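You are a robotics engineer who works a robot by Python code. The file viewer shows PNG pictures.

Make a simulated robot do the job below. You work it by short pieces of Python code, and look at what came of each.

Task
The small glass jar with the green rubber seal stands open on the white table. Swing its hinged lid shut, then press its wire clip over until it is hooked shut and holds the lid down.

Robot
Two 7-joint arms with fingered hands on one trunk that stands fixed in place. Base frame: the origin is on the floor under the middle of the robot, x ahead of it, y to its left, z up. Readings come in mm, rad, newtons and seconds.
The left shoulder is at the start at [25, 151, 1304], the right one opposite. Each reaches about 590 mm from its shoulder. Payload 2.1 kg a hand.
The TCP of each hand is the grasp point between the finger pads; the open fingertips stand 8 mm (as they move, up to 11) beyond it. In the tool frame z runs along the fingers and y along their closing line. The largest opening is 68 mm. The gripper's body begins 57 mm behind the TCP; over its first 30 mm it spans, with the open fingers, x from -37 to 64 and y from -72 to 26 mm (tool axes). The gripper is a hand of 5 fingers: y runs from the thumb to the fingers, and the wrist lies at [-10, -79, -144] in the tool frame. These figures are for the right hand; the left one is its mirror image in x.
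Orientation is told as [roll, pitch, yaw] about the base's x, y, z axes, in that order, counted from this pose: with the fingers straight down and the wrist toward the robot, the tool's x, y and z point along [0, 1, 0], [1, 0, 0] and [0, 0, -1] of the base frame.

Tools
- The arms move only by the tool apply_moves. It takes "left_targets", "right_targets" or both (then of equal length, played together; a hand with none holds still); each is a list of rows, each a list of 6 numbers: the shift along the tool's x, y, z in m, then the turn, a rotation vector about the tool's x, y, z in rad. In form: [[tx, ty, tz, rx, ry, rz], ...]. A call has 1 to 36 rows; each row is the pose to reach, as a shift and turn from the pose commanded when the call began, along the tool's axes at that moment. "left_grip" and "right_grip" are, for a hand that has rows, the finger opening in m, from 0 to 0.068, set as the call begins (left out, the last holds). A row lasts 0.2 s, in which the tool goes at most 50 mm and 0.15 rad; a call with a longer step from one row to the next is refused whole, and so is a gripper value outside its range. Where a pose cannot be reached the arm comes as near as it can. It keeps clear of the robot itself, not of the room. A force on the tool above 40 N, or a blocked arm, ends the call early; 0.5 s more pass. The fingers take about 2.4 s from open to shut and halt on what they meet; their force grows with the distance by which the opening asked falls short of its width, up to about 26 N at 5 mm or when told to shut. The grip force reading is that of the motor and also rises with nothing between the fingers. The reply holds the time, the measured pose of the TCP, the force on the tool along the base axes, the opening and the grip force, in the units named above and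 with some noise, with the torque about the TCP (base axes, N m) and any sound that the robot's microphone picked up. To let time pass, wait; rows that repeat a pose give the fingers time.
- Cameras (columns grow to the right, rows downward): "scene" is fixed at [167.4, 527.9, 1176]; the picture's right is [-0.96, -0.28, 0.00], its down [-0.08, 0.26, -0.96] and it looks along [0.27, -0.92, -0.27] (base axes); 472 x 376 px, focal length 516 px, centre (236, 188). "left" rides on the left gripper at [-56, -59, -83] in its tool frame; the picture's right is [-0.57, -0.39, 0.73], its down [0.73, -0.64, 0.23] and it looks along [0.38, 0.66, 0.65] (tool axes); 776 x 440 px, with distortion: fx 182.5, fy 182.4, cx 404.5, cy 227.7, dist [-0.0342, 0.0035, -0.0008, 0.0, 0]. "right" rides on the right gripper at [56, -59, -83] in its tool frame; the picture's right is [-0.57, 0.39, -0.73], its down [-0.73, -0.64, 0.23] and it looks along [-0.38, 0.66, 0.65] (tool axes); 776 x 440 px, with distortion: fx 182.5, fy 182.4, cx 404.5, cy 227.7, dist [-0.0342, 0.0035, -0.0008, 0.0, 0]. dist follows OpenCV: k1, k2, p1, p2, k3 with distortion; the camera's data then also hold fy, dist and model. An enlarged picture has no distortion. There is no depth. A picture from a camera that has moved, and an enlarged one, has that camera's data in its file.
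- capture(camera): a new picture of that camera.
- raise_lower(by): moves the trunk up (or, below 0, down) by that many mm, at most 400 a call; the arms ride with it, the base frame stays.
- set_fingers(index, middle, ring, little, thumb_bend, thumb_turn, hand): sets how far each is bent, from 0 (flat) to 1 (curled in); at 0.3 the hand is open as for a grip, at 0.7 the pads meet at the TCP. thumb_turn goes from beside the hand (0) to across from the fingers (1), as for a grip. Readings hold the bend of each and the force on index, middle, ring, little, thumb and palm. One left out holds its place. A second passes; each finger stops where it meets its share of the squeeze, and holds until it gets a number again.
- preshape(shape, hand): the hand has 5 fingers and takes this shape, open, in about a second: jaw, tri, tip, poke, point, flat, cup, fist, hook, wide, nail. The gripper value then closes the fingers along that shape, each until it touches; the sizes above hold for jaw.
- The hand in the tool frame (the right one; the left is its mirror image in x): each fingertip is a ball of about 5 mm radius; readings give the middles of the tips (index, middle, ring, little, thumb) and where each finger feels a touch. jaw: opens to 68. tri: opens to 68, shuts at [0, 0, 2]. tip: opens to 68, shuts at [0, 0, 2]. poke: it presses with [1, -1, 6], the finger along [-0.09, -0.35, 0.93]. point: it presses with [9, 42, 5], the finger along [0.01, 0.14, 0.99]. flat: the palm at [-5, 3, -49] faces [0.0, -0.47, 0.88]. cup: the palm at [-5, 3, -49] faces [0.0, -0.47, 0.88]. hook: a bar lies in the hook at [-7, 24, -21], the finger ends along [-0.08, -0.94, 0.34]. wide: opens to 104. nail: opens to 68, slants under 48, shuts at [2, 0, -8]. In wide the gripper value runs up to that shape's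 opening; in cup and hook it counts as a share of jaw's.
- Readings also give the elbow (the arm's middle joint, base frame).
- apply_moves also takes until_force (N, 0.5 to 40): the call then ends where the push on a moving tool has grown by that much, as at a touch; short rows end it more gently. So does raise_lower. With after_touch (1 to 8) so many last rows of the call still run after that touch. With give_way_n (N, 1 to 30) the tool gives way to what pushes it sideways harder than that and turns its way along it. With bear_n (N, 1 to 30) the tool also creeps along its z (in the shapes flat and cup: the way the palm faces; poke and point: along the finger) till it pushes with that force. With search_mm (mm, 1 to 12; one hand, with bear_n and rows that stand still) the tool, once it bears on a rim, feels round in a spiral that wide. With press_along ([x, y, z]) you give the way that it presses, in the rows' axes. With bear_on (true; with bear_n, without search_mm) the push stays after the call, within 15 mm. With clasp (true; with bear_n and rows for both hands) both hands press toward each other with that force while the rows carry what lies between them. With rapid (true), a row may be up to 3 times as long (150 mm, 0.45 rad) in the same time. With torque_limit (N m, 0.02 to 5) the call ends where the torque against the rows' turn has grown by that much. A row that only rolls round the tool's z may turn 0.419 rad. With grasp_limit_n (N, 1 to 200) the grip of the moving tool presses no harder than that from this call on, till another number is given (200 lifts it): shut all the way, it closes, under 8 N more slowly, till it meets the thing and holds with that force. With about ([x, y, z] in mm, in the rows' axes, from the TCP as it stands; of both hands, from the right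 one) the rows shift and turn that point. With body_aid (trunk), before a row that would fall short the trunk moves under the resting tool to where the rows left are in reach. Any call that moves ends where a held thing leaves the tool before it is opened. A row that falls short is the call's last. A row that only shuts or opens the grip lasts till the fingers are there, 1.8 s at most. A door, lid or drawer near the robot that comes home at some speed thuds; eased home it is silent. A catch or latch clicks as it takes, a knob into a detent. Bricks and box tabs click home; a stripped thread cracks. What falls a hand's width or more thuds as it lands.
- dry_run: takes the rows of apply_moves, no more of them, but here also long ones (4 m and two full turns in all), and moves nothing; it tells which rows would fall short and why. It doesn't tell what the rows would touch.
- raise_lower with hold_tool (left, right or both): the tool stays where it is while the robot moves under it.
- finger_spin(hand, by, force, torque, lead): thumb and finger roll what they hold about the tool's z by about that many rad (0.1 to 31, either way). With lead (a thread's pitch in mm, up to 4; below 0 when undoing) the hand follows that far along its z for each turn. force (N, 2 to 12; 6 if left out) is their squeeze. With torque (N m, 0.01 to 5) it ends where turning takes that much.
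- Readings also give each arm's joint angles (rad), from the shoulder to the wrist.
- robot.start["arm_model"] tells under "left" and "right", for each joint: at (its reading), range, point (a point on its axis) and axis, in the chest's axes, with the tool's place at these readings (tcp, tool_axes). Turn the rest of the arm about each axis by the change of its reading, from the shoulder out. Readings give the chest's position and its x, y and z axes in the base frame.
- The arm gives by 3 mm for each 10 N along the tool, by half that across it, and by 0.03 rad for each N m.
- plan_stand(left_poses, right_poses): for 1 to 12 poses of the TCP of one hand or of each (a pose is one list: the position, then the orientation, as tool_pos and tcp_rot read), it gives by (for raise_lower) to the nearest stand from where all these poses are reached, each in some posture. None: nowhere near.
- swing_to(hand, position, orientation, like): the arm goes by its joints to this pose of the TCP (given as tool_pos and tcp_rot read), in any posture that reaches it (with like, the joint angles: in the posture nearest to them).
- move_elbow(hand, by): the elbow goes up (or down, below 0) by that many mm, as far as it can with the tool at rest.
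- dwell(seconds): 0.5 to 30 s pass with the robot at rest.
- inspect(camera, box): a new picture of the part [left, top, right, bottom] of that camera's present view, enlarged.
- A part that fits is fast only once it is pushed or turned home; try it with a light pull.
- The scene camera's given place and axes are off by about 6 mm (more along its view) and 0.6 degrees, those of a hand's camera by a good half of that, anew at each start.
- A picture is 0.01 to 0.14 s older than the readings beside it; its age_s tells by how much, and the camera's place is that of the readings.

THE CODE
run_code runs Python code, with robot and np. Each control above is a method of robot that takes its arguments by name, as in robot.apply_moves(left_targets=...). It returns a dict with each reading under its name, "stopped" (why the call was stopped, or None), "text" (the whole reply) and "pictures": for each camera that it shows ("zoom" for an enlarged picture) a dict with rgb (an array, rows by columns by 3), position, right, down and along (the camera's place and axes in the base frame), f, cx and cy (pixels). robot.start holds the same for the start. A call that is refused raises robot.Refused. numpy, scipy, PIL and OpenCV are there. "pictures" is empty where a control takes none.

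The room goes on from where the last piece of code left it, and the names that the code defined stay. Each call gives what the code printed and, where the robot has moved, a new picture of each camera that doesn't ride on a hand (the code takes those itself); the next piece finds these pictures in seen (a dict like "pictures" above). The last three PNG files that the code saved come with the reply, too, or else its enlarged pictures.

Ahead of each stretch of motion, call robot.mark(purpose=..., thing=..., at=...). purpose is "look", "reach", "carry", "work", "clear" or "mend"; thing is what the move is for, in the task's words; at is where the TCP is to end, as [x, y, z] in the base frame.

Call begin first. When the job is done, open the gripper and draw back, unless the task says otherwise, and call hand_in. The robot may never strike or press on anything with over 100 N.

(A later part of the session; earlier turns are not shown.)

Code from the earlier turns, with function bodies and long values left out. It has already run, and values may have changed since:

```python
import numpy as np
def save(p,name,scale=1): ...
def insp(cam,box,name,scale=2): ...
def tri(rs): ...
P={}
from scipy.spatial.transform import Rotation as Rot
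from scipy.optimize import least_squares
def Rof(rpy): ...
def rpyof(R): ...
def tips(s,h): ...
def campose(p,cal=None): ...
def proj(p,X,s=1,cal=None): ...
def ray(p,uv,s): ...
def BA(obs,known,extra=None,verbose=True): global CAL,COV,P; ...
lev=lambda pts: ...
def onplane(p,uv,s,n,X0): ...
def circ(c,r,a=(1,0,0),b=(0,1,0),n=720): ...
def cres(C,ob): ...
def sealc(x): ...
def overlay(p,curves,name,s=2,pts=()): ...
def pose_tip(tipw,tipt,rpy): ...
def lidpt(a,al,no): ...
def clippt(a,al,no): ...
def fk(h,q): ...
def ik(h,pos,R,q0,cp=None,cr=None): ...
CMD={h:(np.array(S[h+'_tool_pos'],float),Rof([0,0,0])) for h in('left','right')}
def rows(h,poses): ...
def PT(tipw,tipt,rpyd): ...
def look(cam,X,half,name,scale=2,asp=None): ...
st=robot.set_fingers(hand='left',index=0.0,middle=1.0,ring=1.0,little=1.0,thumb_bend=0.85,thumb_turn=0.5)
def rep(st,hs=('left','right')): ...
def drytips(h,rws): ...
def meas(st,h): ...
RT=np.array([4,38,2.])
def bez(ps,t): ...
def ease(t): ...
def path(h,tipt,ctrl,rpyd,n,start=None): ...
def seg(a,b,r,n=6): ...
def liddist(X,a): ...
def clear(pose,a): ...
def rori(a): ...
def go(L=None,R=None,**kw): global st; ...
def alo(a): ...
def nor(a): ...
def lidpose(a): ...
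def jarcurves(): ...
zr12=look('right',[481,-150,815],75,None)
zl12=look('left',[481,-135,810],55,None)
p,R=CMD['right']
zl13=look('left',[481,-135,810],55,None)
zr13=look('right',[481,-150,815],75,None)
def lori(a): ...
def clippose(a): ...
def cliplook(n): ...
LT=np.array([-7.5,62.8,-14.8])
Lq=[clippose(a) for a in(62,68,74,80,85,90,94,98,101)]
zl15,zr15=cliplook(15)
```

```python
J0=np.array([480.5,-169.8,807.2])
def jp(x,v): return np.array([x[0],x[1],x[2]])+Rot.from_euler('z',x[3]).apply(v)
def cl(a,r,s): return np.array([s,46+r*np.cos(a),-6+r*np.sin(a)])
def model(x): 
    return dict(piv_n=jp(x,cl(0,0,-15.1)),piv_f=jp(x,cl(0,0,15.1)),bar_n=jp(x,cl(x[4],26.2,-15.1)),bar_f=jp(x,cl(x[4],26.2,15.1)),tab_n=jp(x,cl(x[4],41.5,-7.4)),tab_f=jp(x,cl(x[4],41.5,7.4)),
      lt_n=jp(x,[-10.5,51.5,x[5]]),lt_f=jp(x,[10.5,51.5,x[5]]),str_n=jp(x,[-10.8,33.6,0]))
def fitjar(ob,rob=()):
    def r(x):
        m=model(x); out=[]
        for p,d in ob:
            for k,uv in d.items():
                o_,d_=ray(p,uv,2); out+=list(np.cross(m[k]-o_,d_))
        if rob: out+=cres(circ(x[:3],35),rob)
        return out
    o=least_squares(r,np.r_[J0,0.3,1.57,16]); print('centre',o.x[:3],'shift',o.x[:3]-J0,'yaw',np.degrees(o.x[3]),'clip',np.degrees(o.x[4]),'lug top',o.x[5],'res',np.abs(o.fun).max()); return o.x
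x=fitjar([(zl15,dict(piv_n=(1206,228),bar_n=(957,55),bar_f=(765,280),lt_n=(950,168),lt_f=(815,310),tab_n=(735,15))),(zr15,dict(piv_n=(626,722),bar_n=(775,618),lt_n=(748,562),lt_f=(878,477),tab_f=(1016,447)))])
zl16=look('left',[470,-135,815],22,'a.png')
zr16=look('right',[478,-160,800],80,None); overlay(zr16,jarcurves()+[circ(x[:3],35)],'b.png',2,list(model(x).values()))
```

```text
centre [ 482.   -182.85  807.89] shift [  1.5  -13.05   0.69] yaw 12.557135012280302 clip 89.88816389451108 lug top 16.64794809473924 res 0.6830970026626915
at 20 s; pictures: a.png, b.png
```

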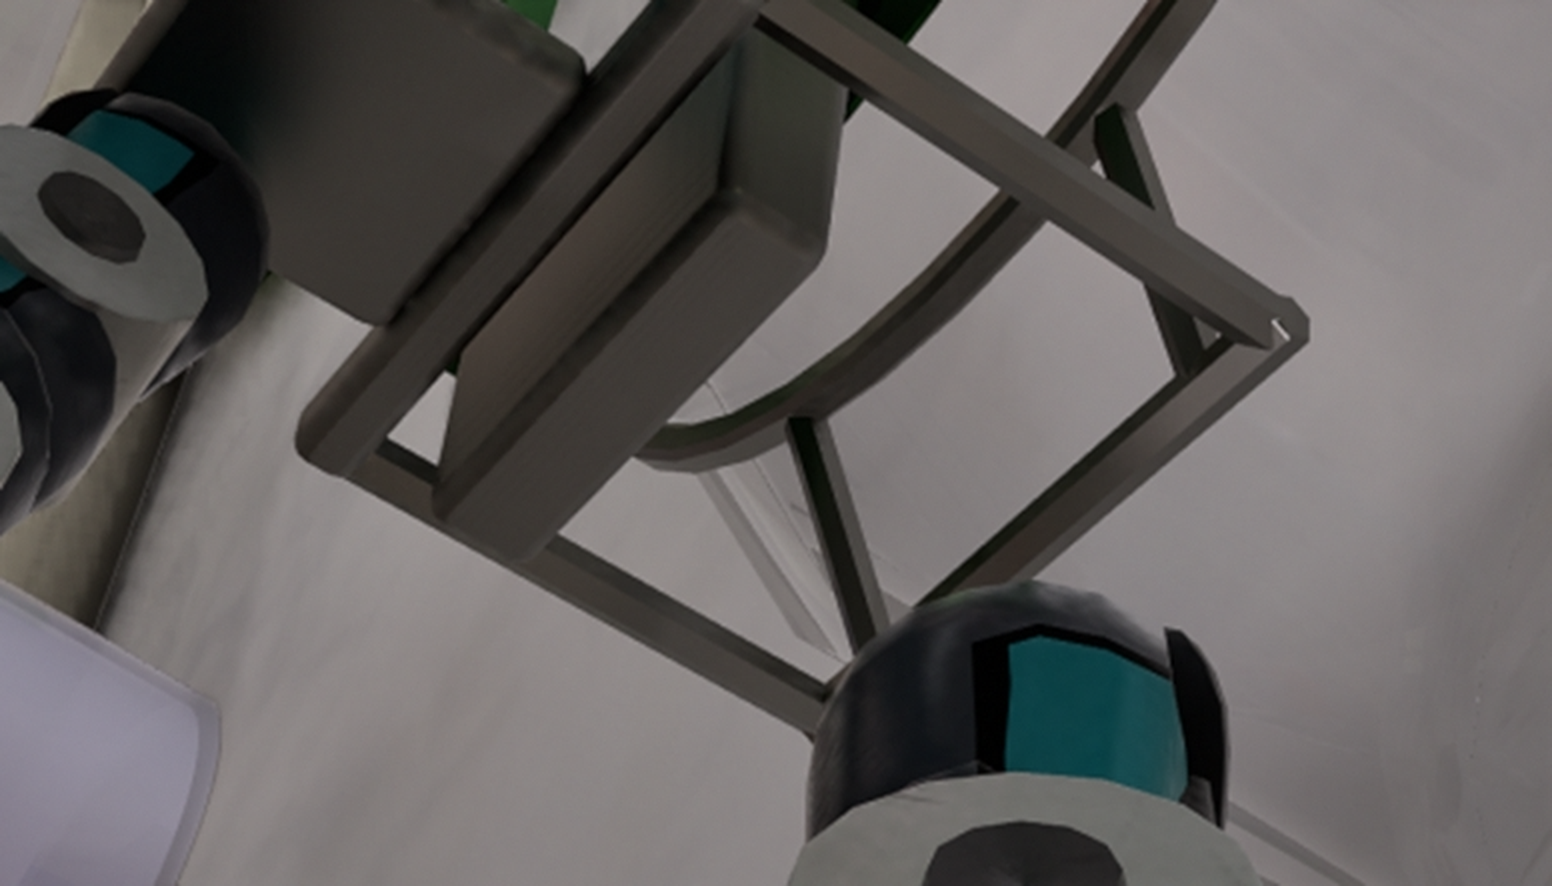

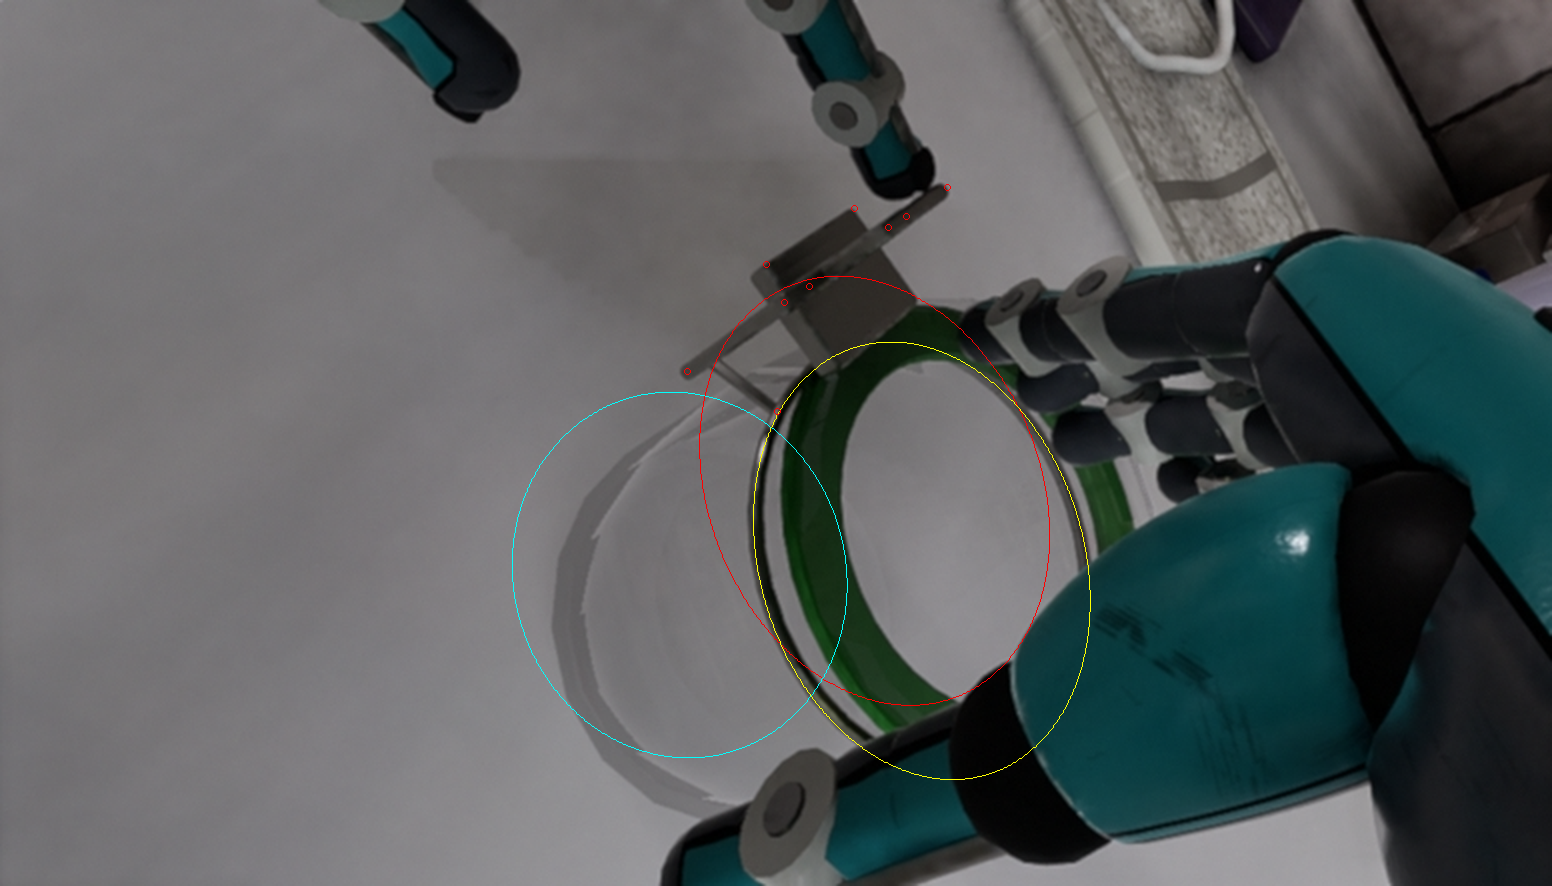

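```python
for h in CMD: CMD[h]=meas(st,h)
pl,Rl=CMD['left']; pr,Rr_=CMD['right']
nb=np.array([-0.25,0.97,0])
Lq=[(pl+nb*d,Rl) for d in(2,7,15)]
Rq=[(pr+[0,0,d],Rr_) for d in(0,1,5)]
tl_=Lq[-1][0]+Rl@LT; tr_=Rq[-1][0]+Rr_@RT
Lq+=path('left',LT,[tl_+nb*45,[395,-20,860]],[0,-14,-35],8,start=Lq[-1])
Rq+=path('right',RT,[tr_+[0,-3,55],[415,-235,925]],[5,-8,15],8,start=Rq[-1])
t=robot.dry_run(left_targets=rows('left',Lq),right_targets=rows('right',Rq))['text']; print(t)
if t.startswith('every row'):
    robot.mark(purpose='clear',thing='small glass jar',at=[float(v) for v in Rq[-1][0]])
    go(Lq,Rq)
    zr17=look('right',[480,-165,800],75,'a.png')
    zl17=look('left',[478,-160,805],60,'b.png')
    zs17=look('scene',[480,-175,795],62,'c.png',3)
```

```text
every row is in reach
left fingertips at the last pose, as now bent (base frame): [[389.0, -30.0, 864.0], [344.0, 31.0, 866.0], [348.0, 40.0, 869.0], [351.0, 47.0, 872.0], [342.0, -12.0, 847.0]]
right fingertips at the last pose, as now bent (base frame): [[416.0, -235.0, 922.0], [423.0, -247.0, 921.0], [423.0, -256.0, 922.0], [423.0, -268.0, 932.0], [343.0, -259.0, 913.0]]
left err [-0.12 -0.84 -1.05] [-0.02 -0.03 -0.35]
right err [ 0.49  2.02 -4.04] [0.19 1.21 0.25]
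t 22.8 stopped: None
left pos [352.2, 18.2, 829.4] rpy [  0.   -14.04 -35.35] F [-1.2, -0.3, 0.8] T [-0.02, 0.01, 0.0] 
   bend [0.0, 1.0, 1.0, 1.0, 0.91, 0.58] ff [0.1, 0.0, 0.0, 0.0, 0.0, 0.0] q [0.602, 0.454, -0.66, 2.215, 0.466, -1.349, 0.351] 
   tips [[395.2, -20.5, 860.9], [344.7, 31.7, 864.7], [348.3, 40.2, 867.3], [352.6, 47.4, 870.2], [342.6, -10.9, 846.4]]
right pos [380.0, -246.8, 917.3] rpy [ 5.5  -6.88 15.18] F [0.2, -0.2, 0.6] T [0.03, 0.02, 0.05] 
   bend [0.3, 0.3, 0.3, 0.3, 0.33, 0.97] ff [0.0, 0.0, 0.1, 0.0, 0.0, 0.0] q [0.656, 0.974, 0.005, 1.927, 1.189, -1.496, 0.14] 
   tips [[415.3, -233.2, 921.0], [419.5, -243.5, 918.3], [421.8, -254.6, 919.8], [421.7, -265.2, 930.7], [342.7, -256.9, 911.6]]
  | left joints allow a turn about the tool's z of: [3.665, -1.396]
  | right joints allow a turn about the tool's z of: [3.142, -1.92]
  | chest position: [34.0, -1.1, 1023.9]
at 23 s; pictures: scene, a.png, b.png, c.png
```

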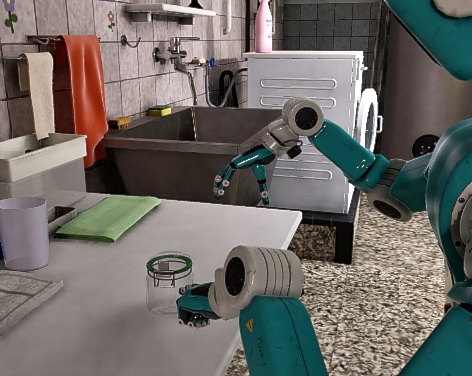

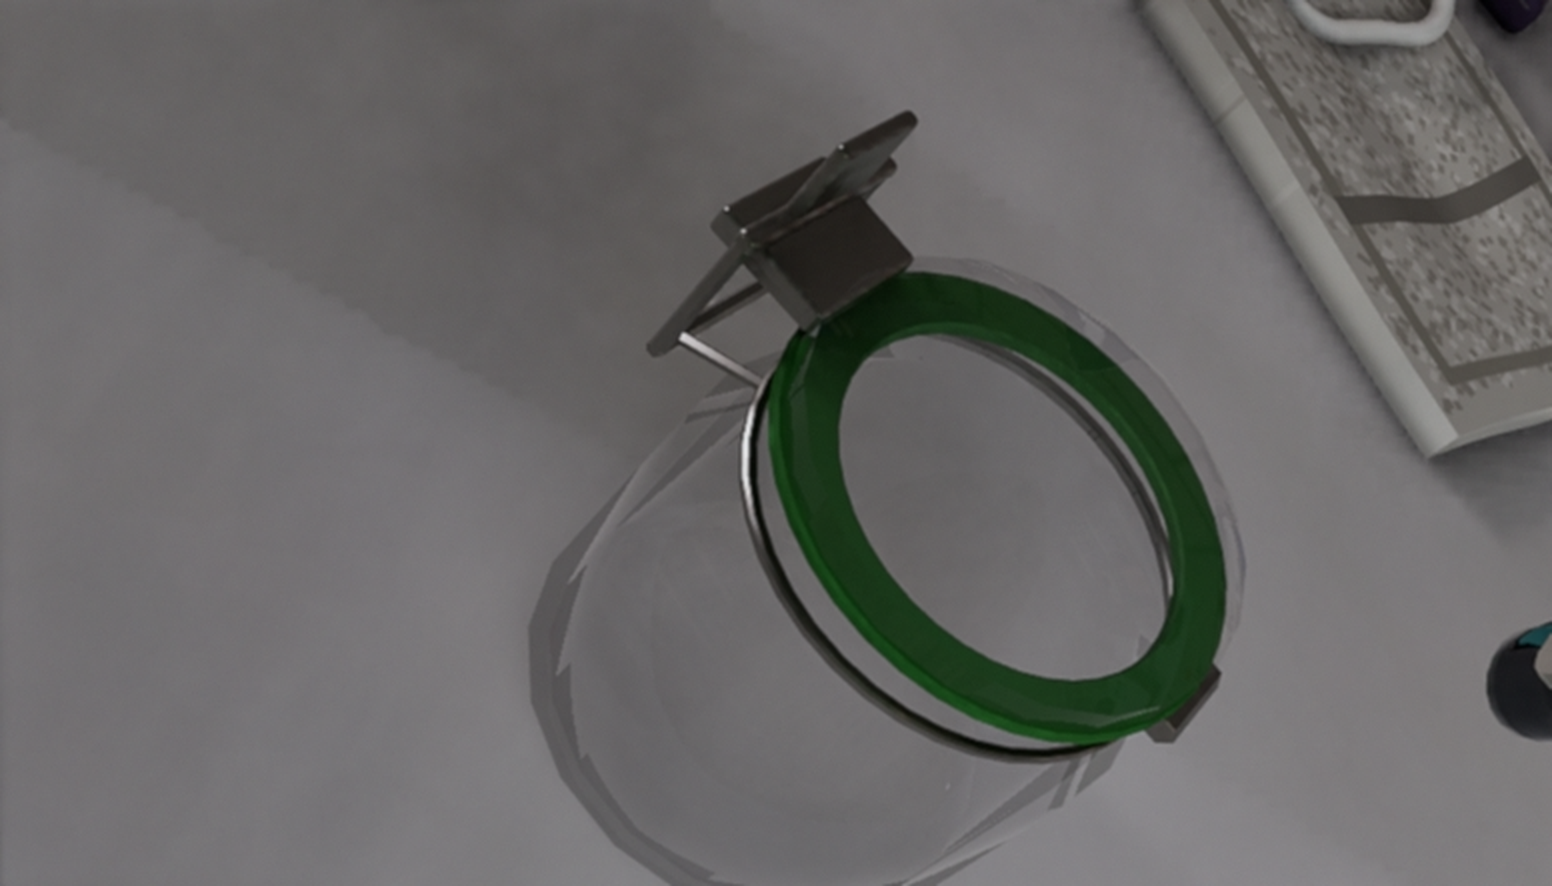

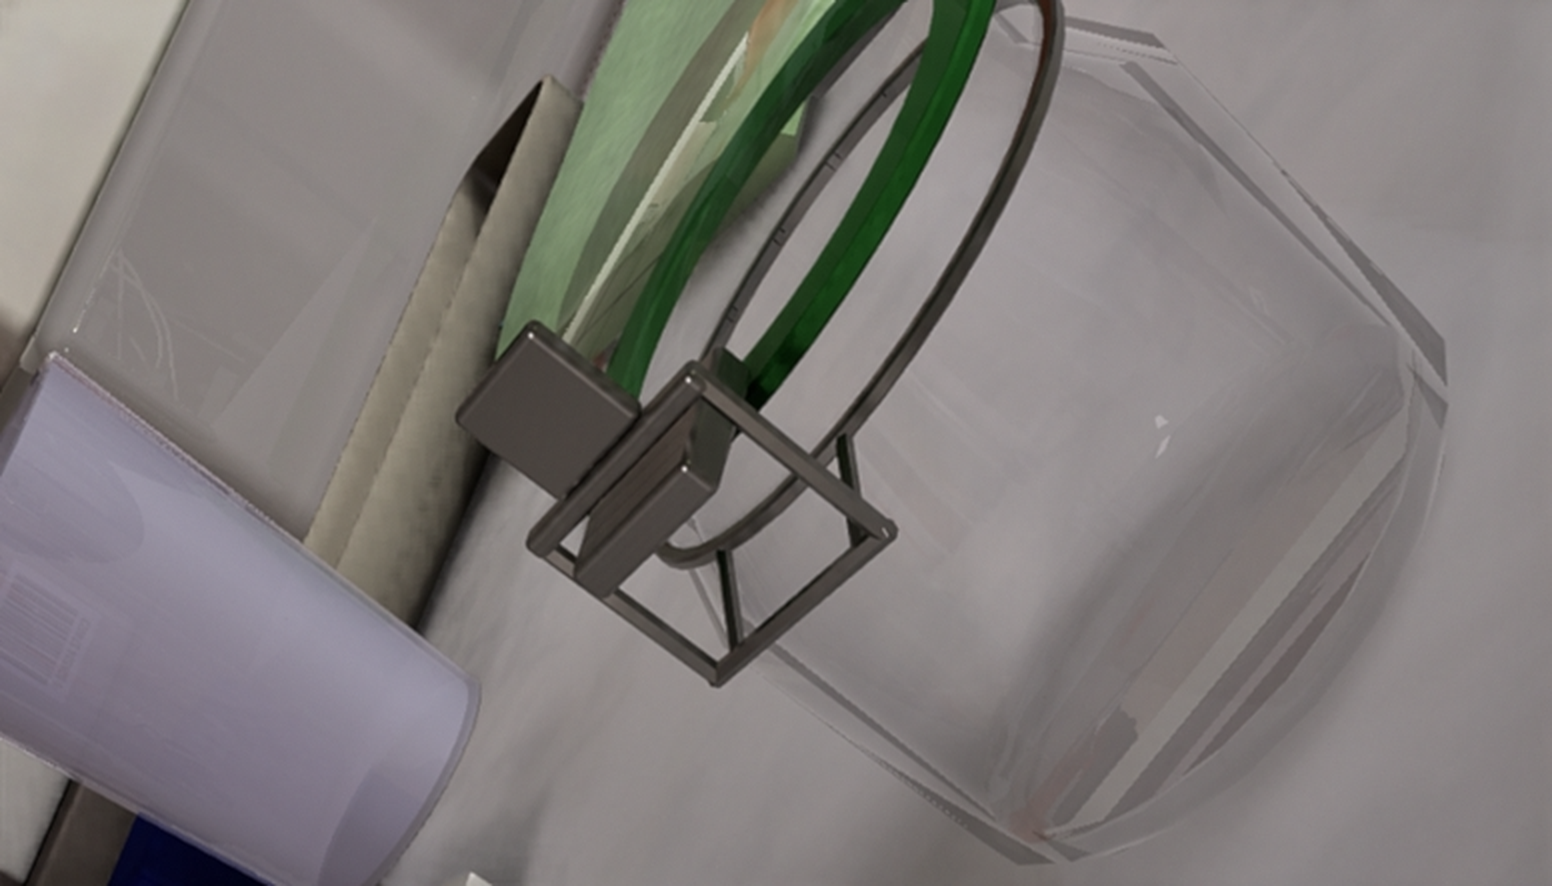

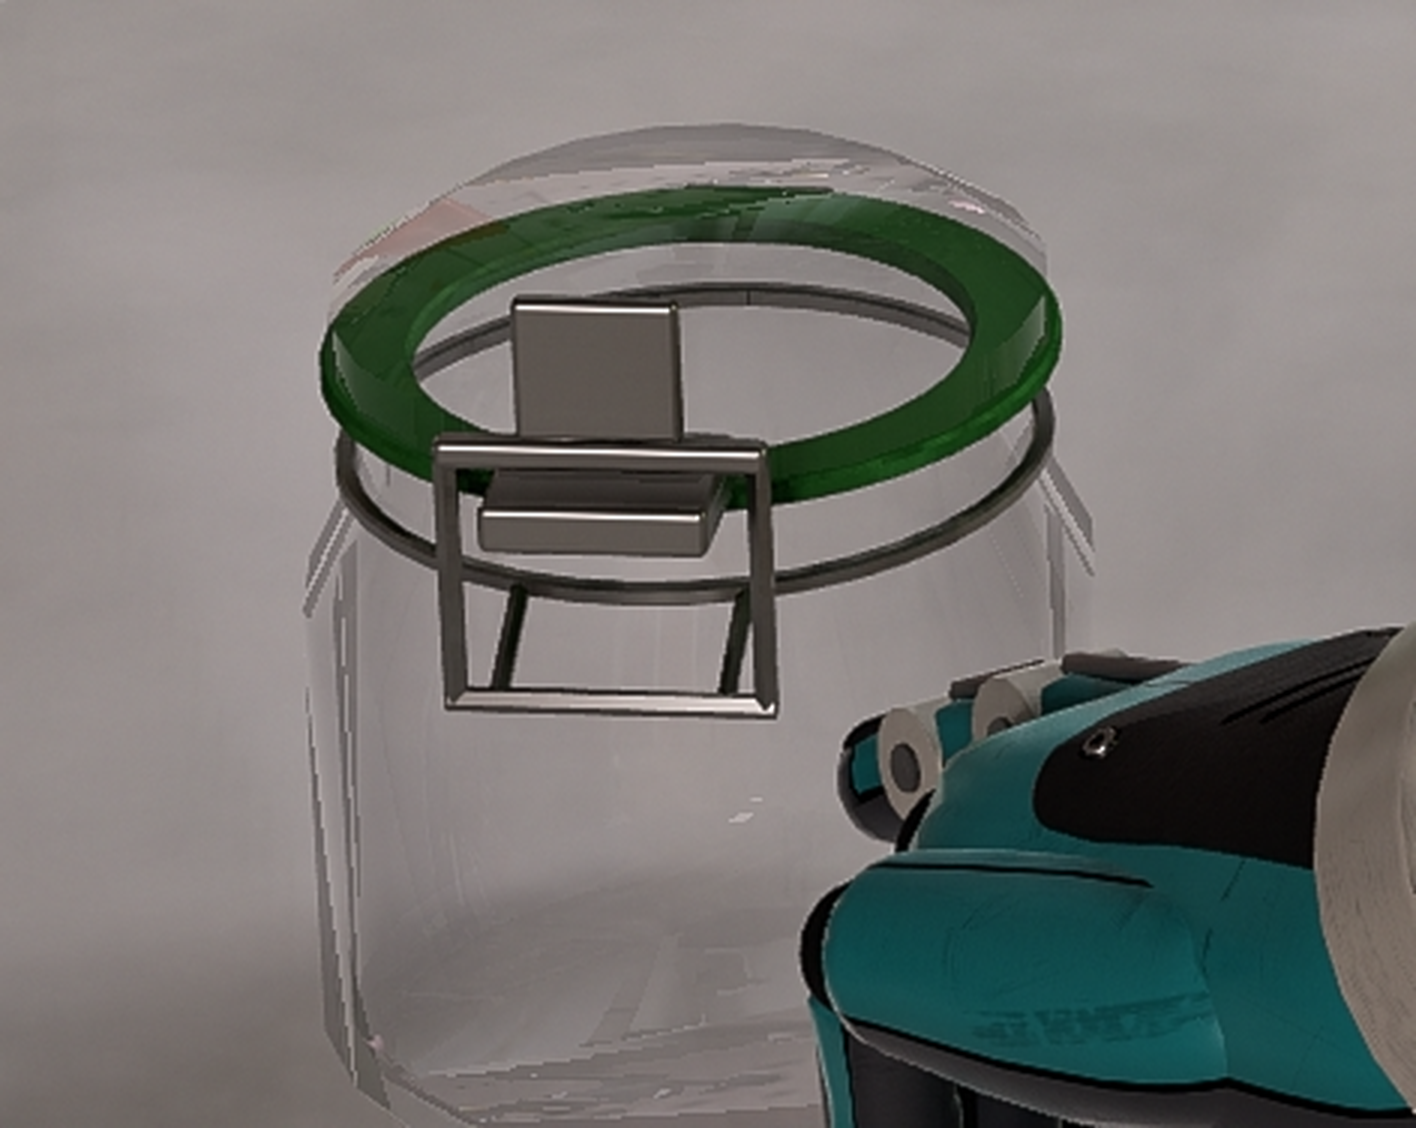

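```python
x=fitjar([(zl17,dict(piv_n=(886,531),piv_f=(717,676),bar_n=(694,377),bar_f=(540,544),lt_n=(685,467),lt_f=(576,575),tab_n=(534,326),tab_f=(460,416))),
(zr17,dict(piv_n=(656,348),bar_n=(745,240),bar_f=(888,166),lt_n=(727,208),tab_f=(910,117),tab_n=(843,150)))],
[(zr17,2,[(748,460),(775,570),(870,690),(1040,754)]),(zl17,2,[(1053,30),(1000,200),(880,400),(690,558)])])
```

```text
centre [ 484.2  -182.21  806.78] shift [  3.7  -12.41  -0.42] yaw 13.043517664798882 clip 89.85983253079016 lug top 16.654775185539695 res 0.6936161565486911
at 23 s; pictures: none, as the robot has not moved
```

```python
robot.mark(purpose='clear',thing='small glass jar',at=[float(v) for v in st['left_tool_pos']])
st=robot.preshape(shape='jaw',hand='left'); rep(st)
zl18=look('left',[478,-160,805],60,'b.png')
```

```text
t 23.7 stopped: None
left pos [352.4, 18.0, 829.3] rpy [  0.   -14.04 -35.35] F [0.1, -0.1, 0.3] T [-0.02, 0.01, 0.01] 
   bend [0.31, 0.31, 0.31, 0.34, 0.35, 0.97] ff [0.1, 0.0, 0.0, 0.0, 0.1, 0.0] q [0.602, 0.454, -0.661, 2.215, 0.466, -1.349, 0.349] 
   tips [[380.1, -6.7, 836.8], [386.7, 1.3, 837.0], [393.4, 12.1, 837.6], [394.4, 24.3, 848.3], [322.4, 38.5, 819.7]]
right pos [380.0, -247.0, 917.7] rpy [ 5.5  -6.88 15.24] F [0.0, -0.4, -0.1] T [-0.03, 0.01, -0.01] 
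   bend [0.3, 0.3, 0.3, 0.3, 0.33, 0.97] ff [0.0, 0.0, 0.0, 0.1, 0.1, 0.0] q [0.658, 0.974, 0.005, 1.927, 1.19, -1.497, 0.14] 
   tips [[415.3, -233.3, 921.4], [419.5, -243.7, 918.7], [421.8, -254.8, 920.2], [421.7, -265.4, 931.1], [342.8, -257.2, 912.0]]
  | chest position: [34.3, -1.0, 1023.9]
at 25 s; pictures: scene, b.png
```

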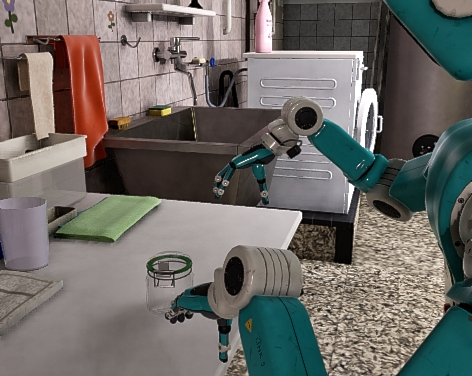

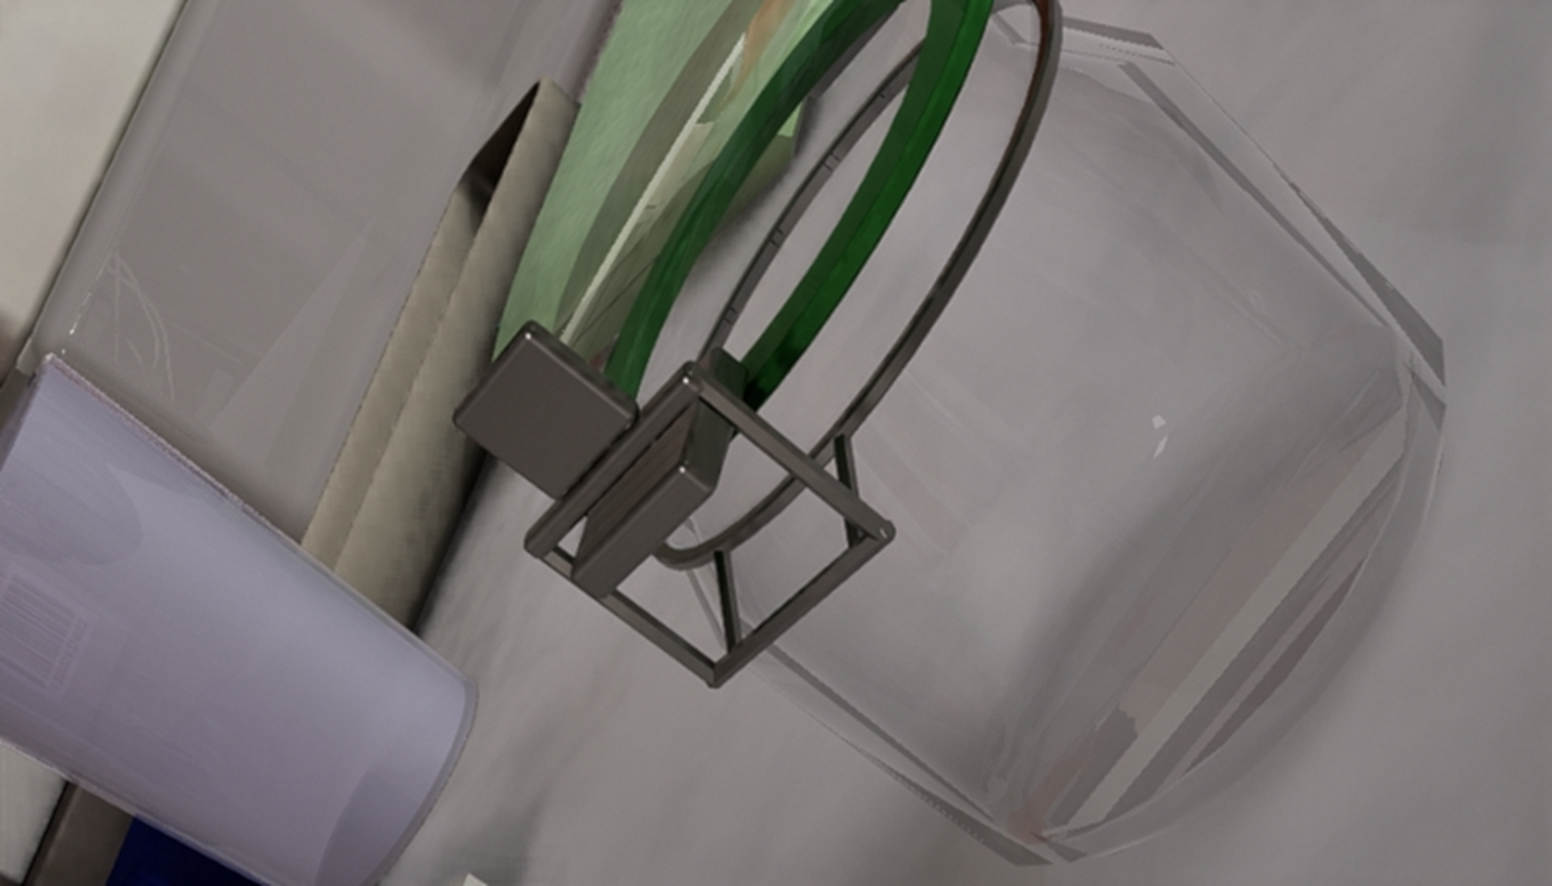

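Request:
hand_in()

```text
Handed in.
```

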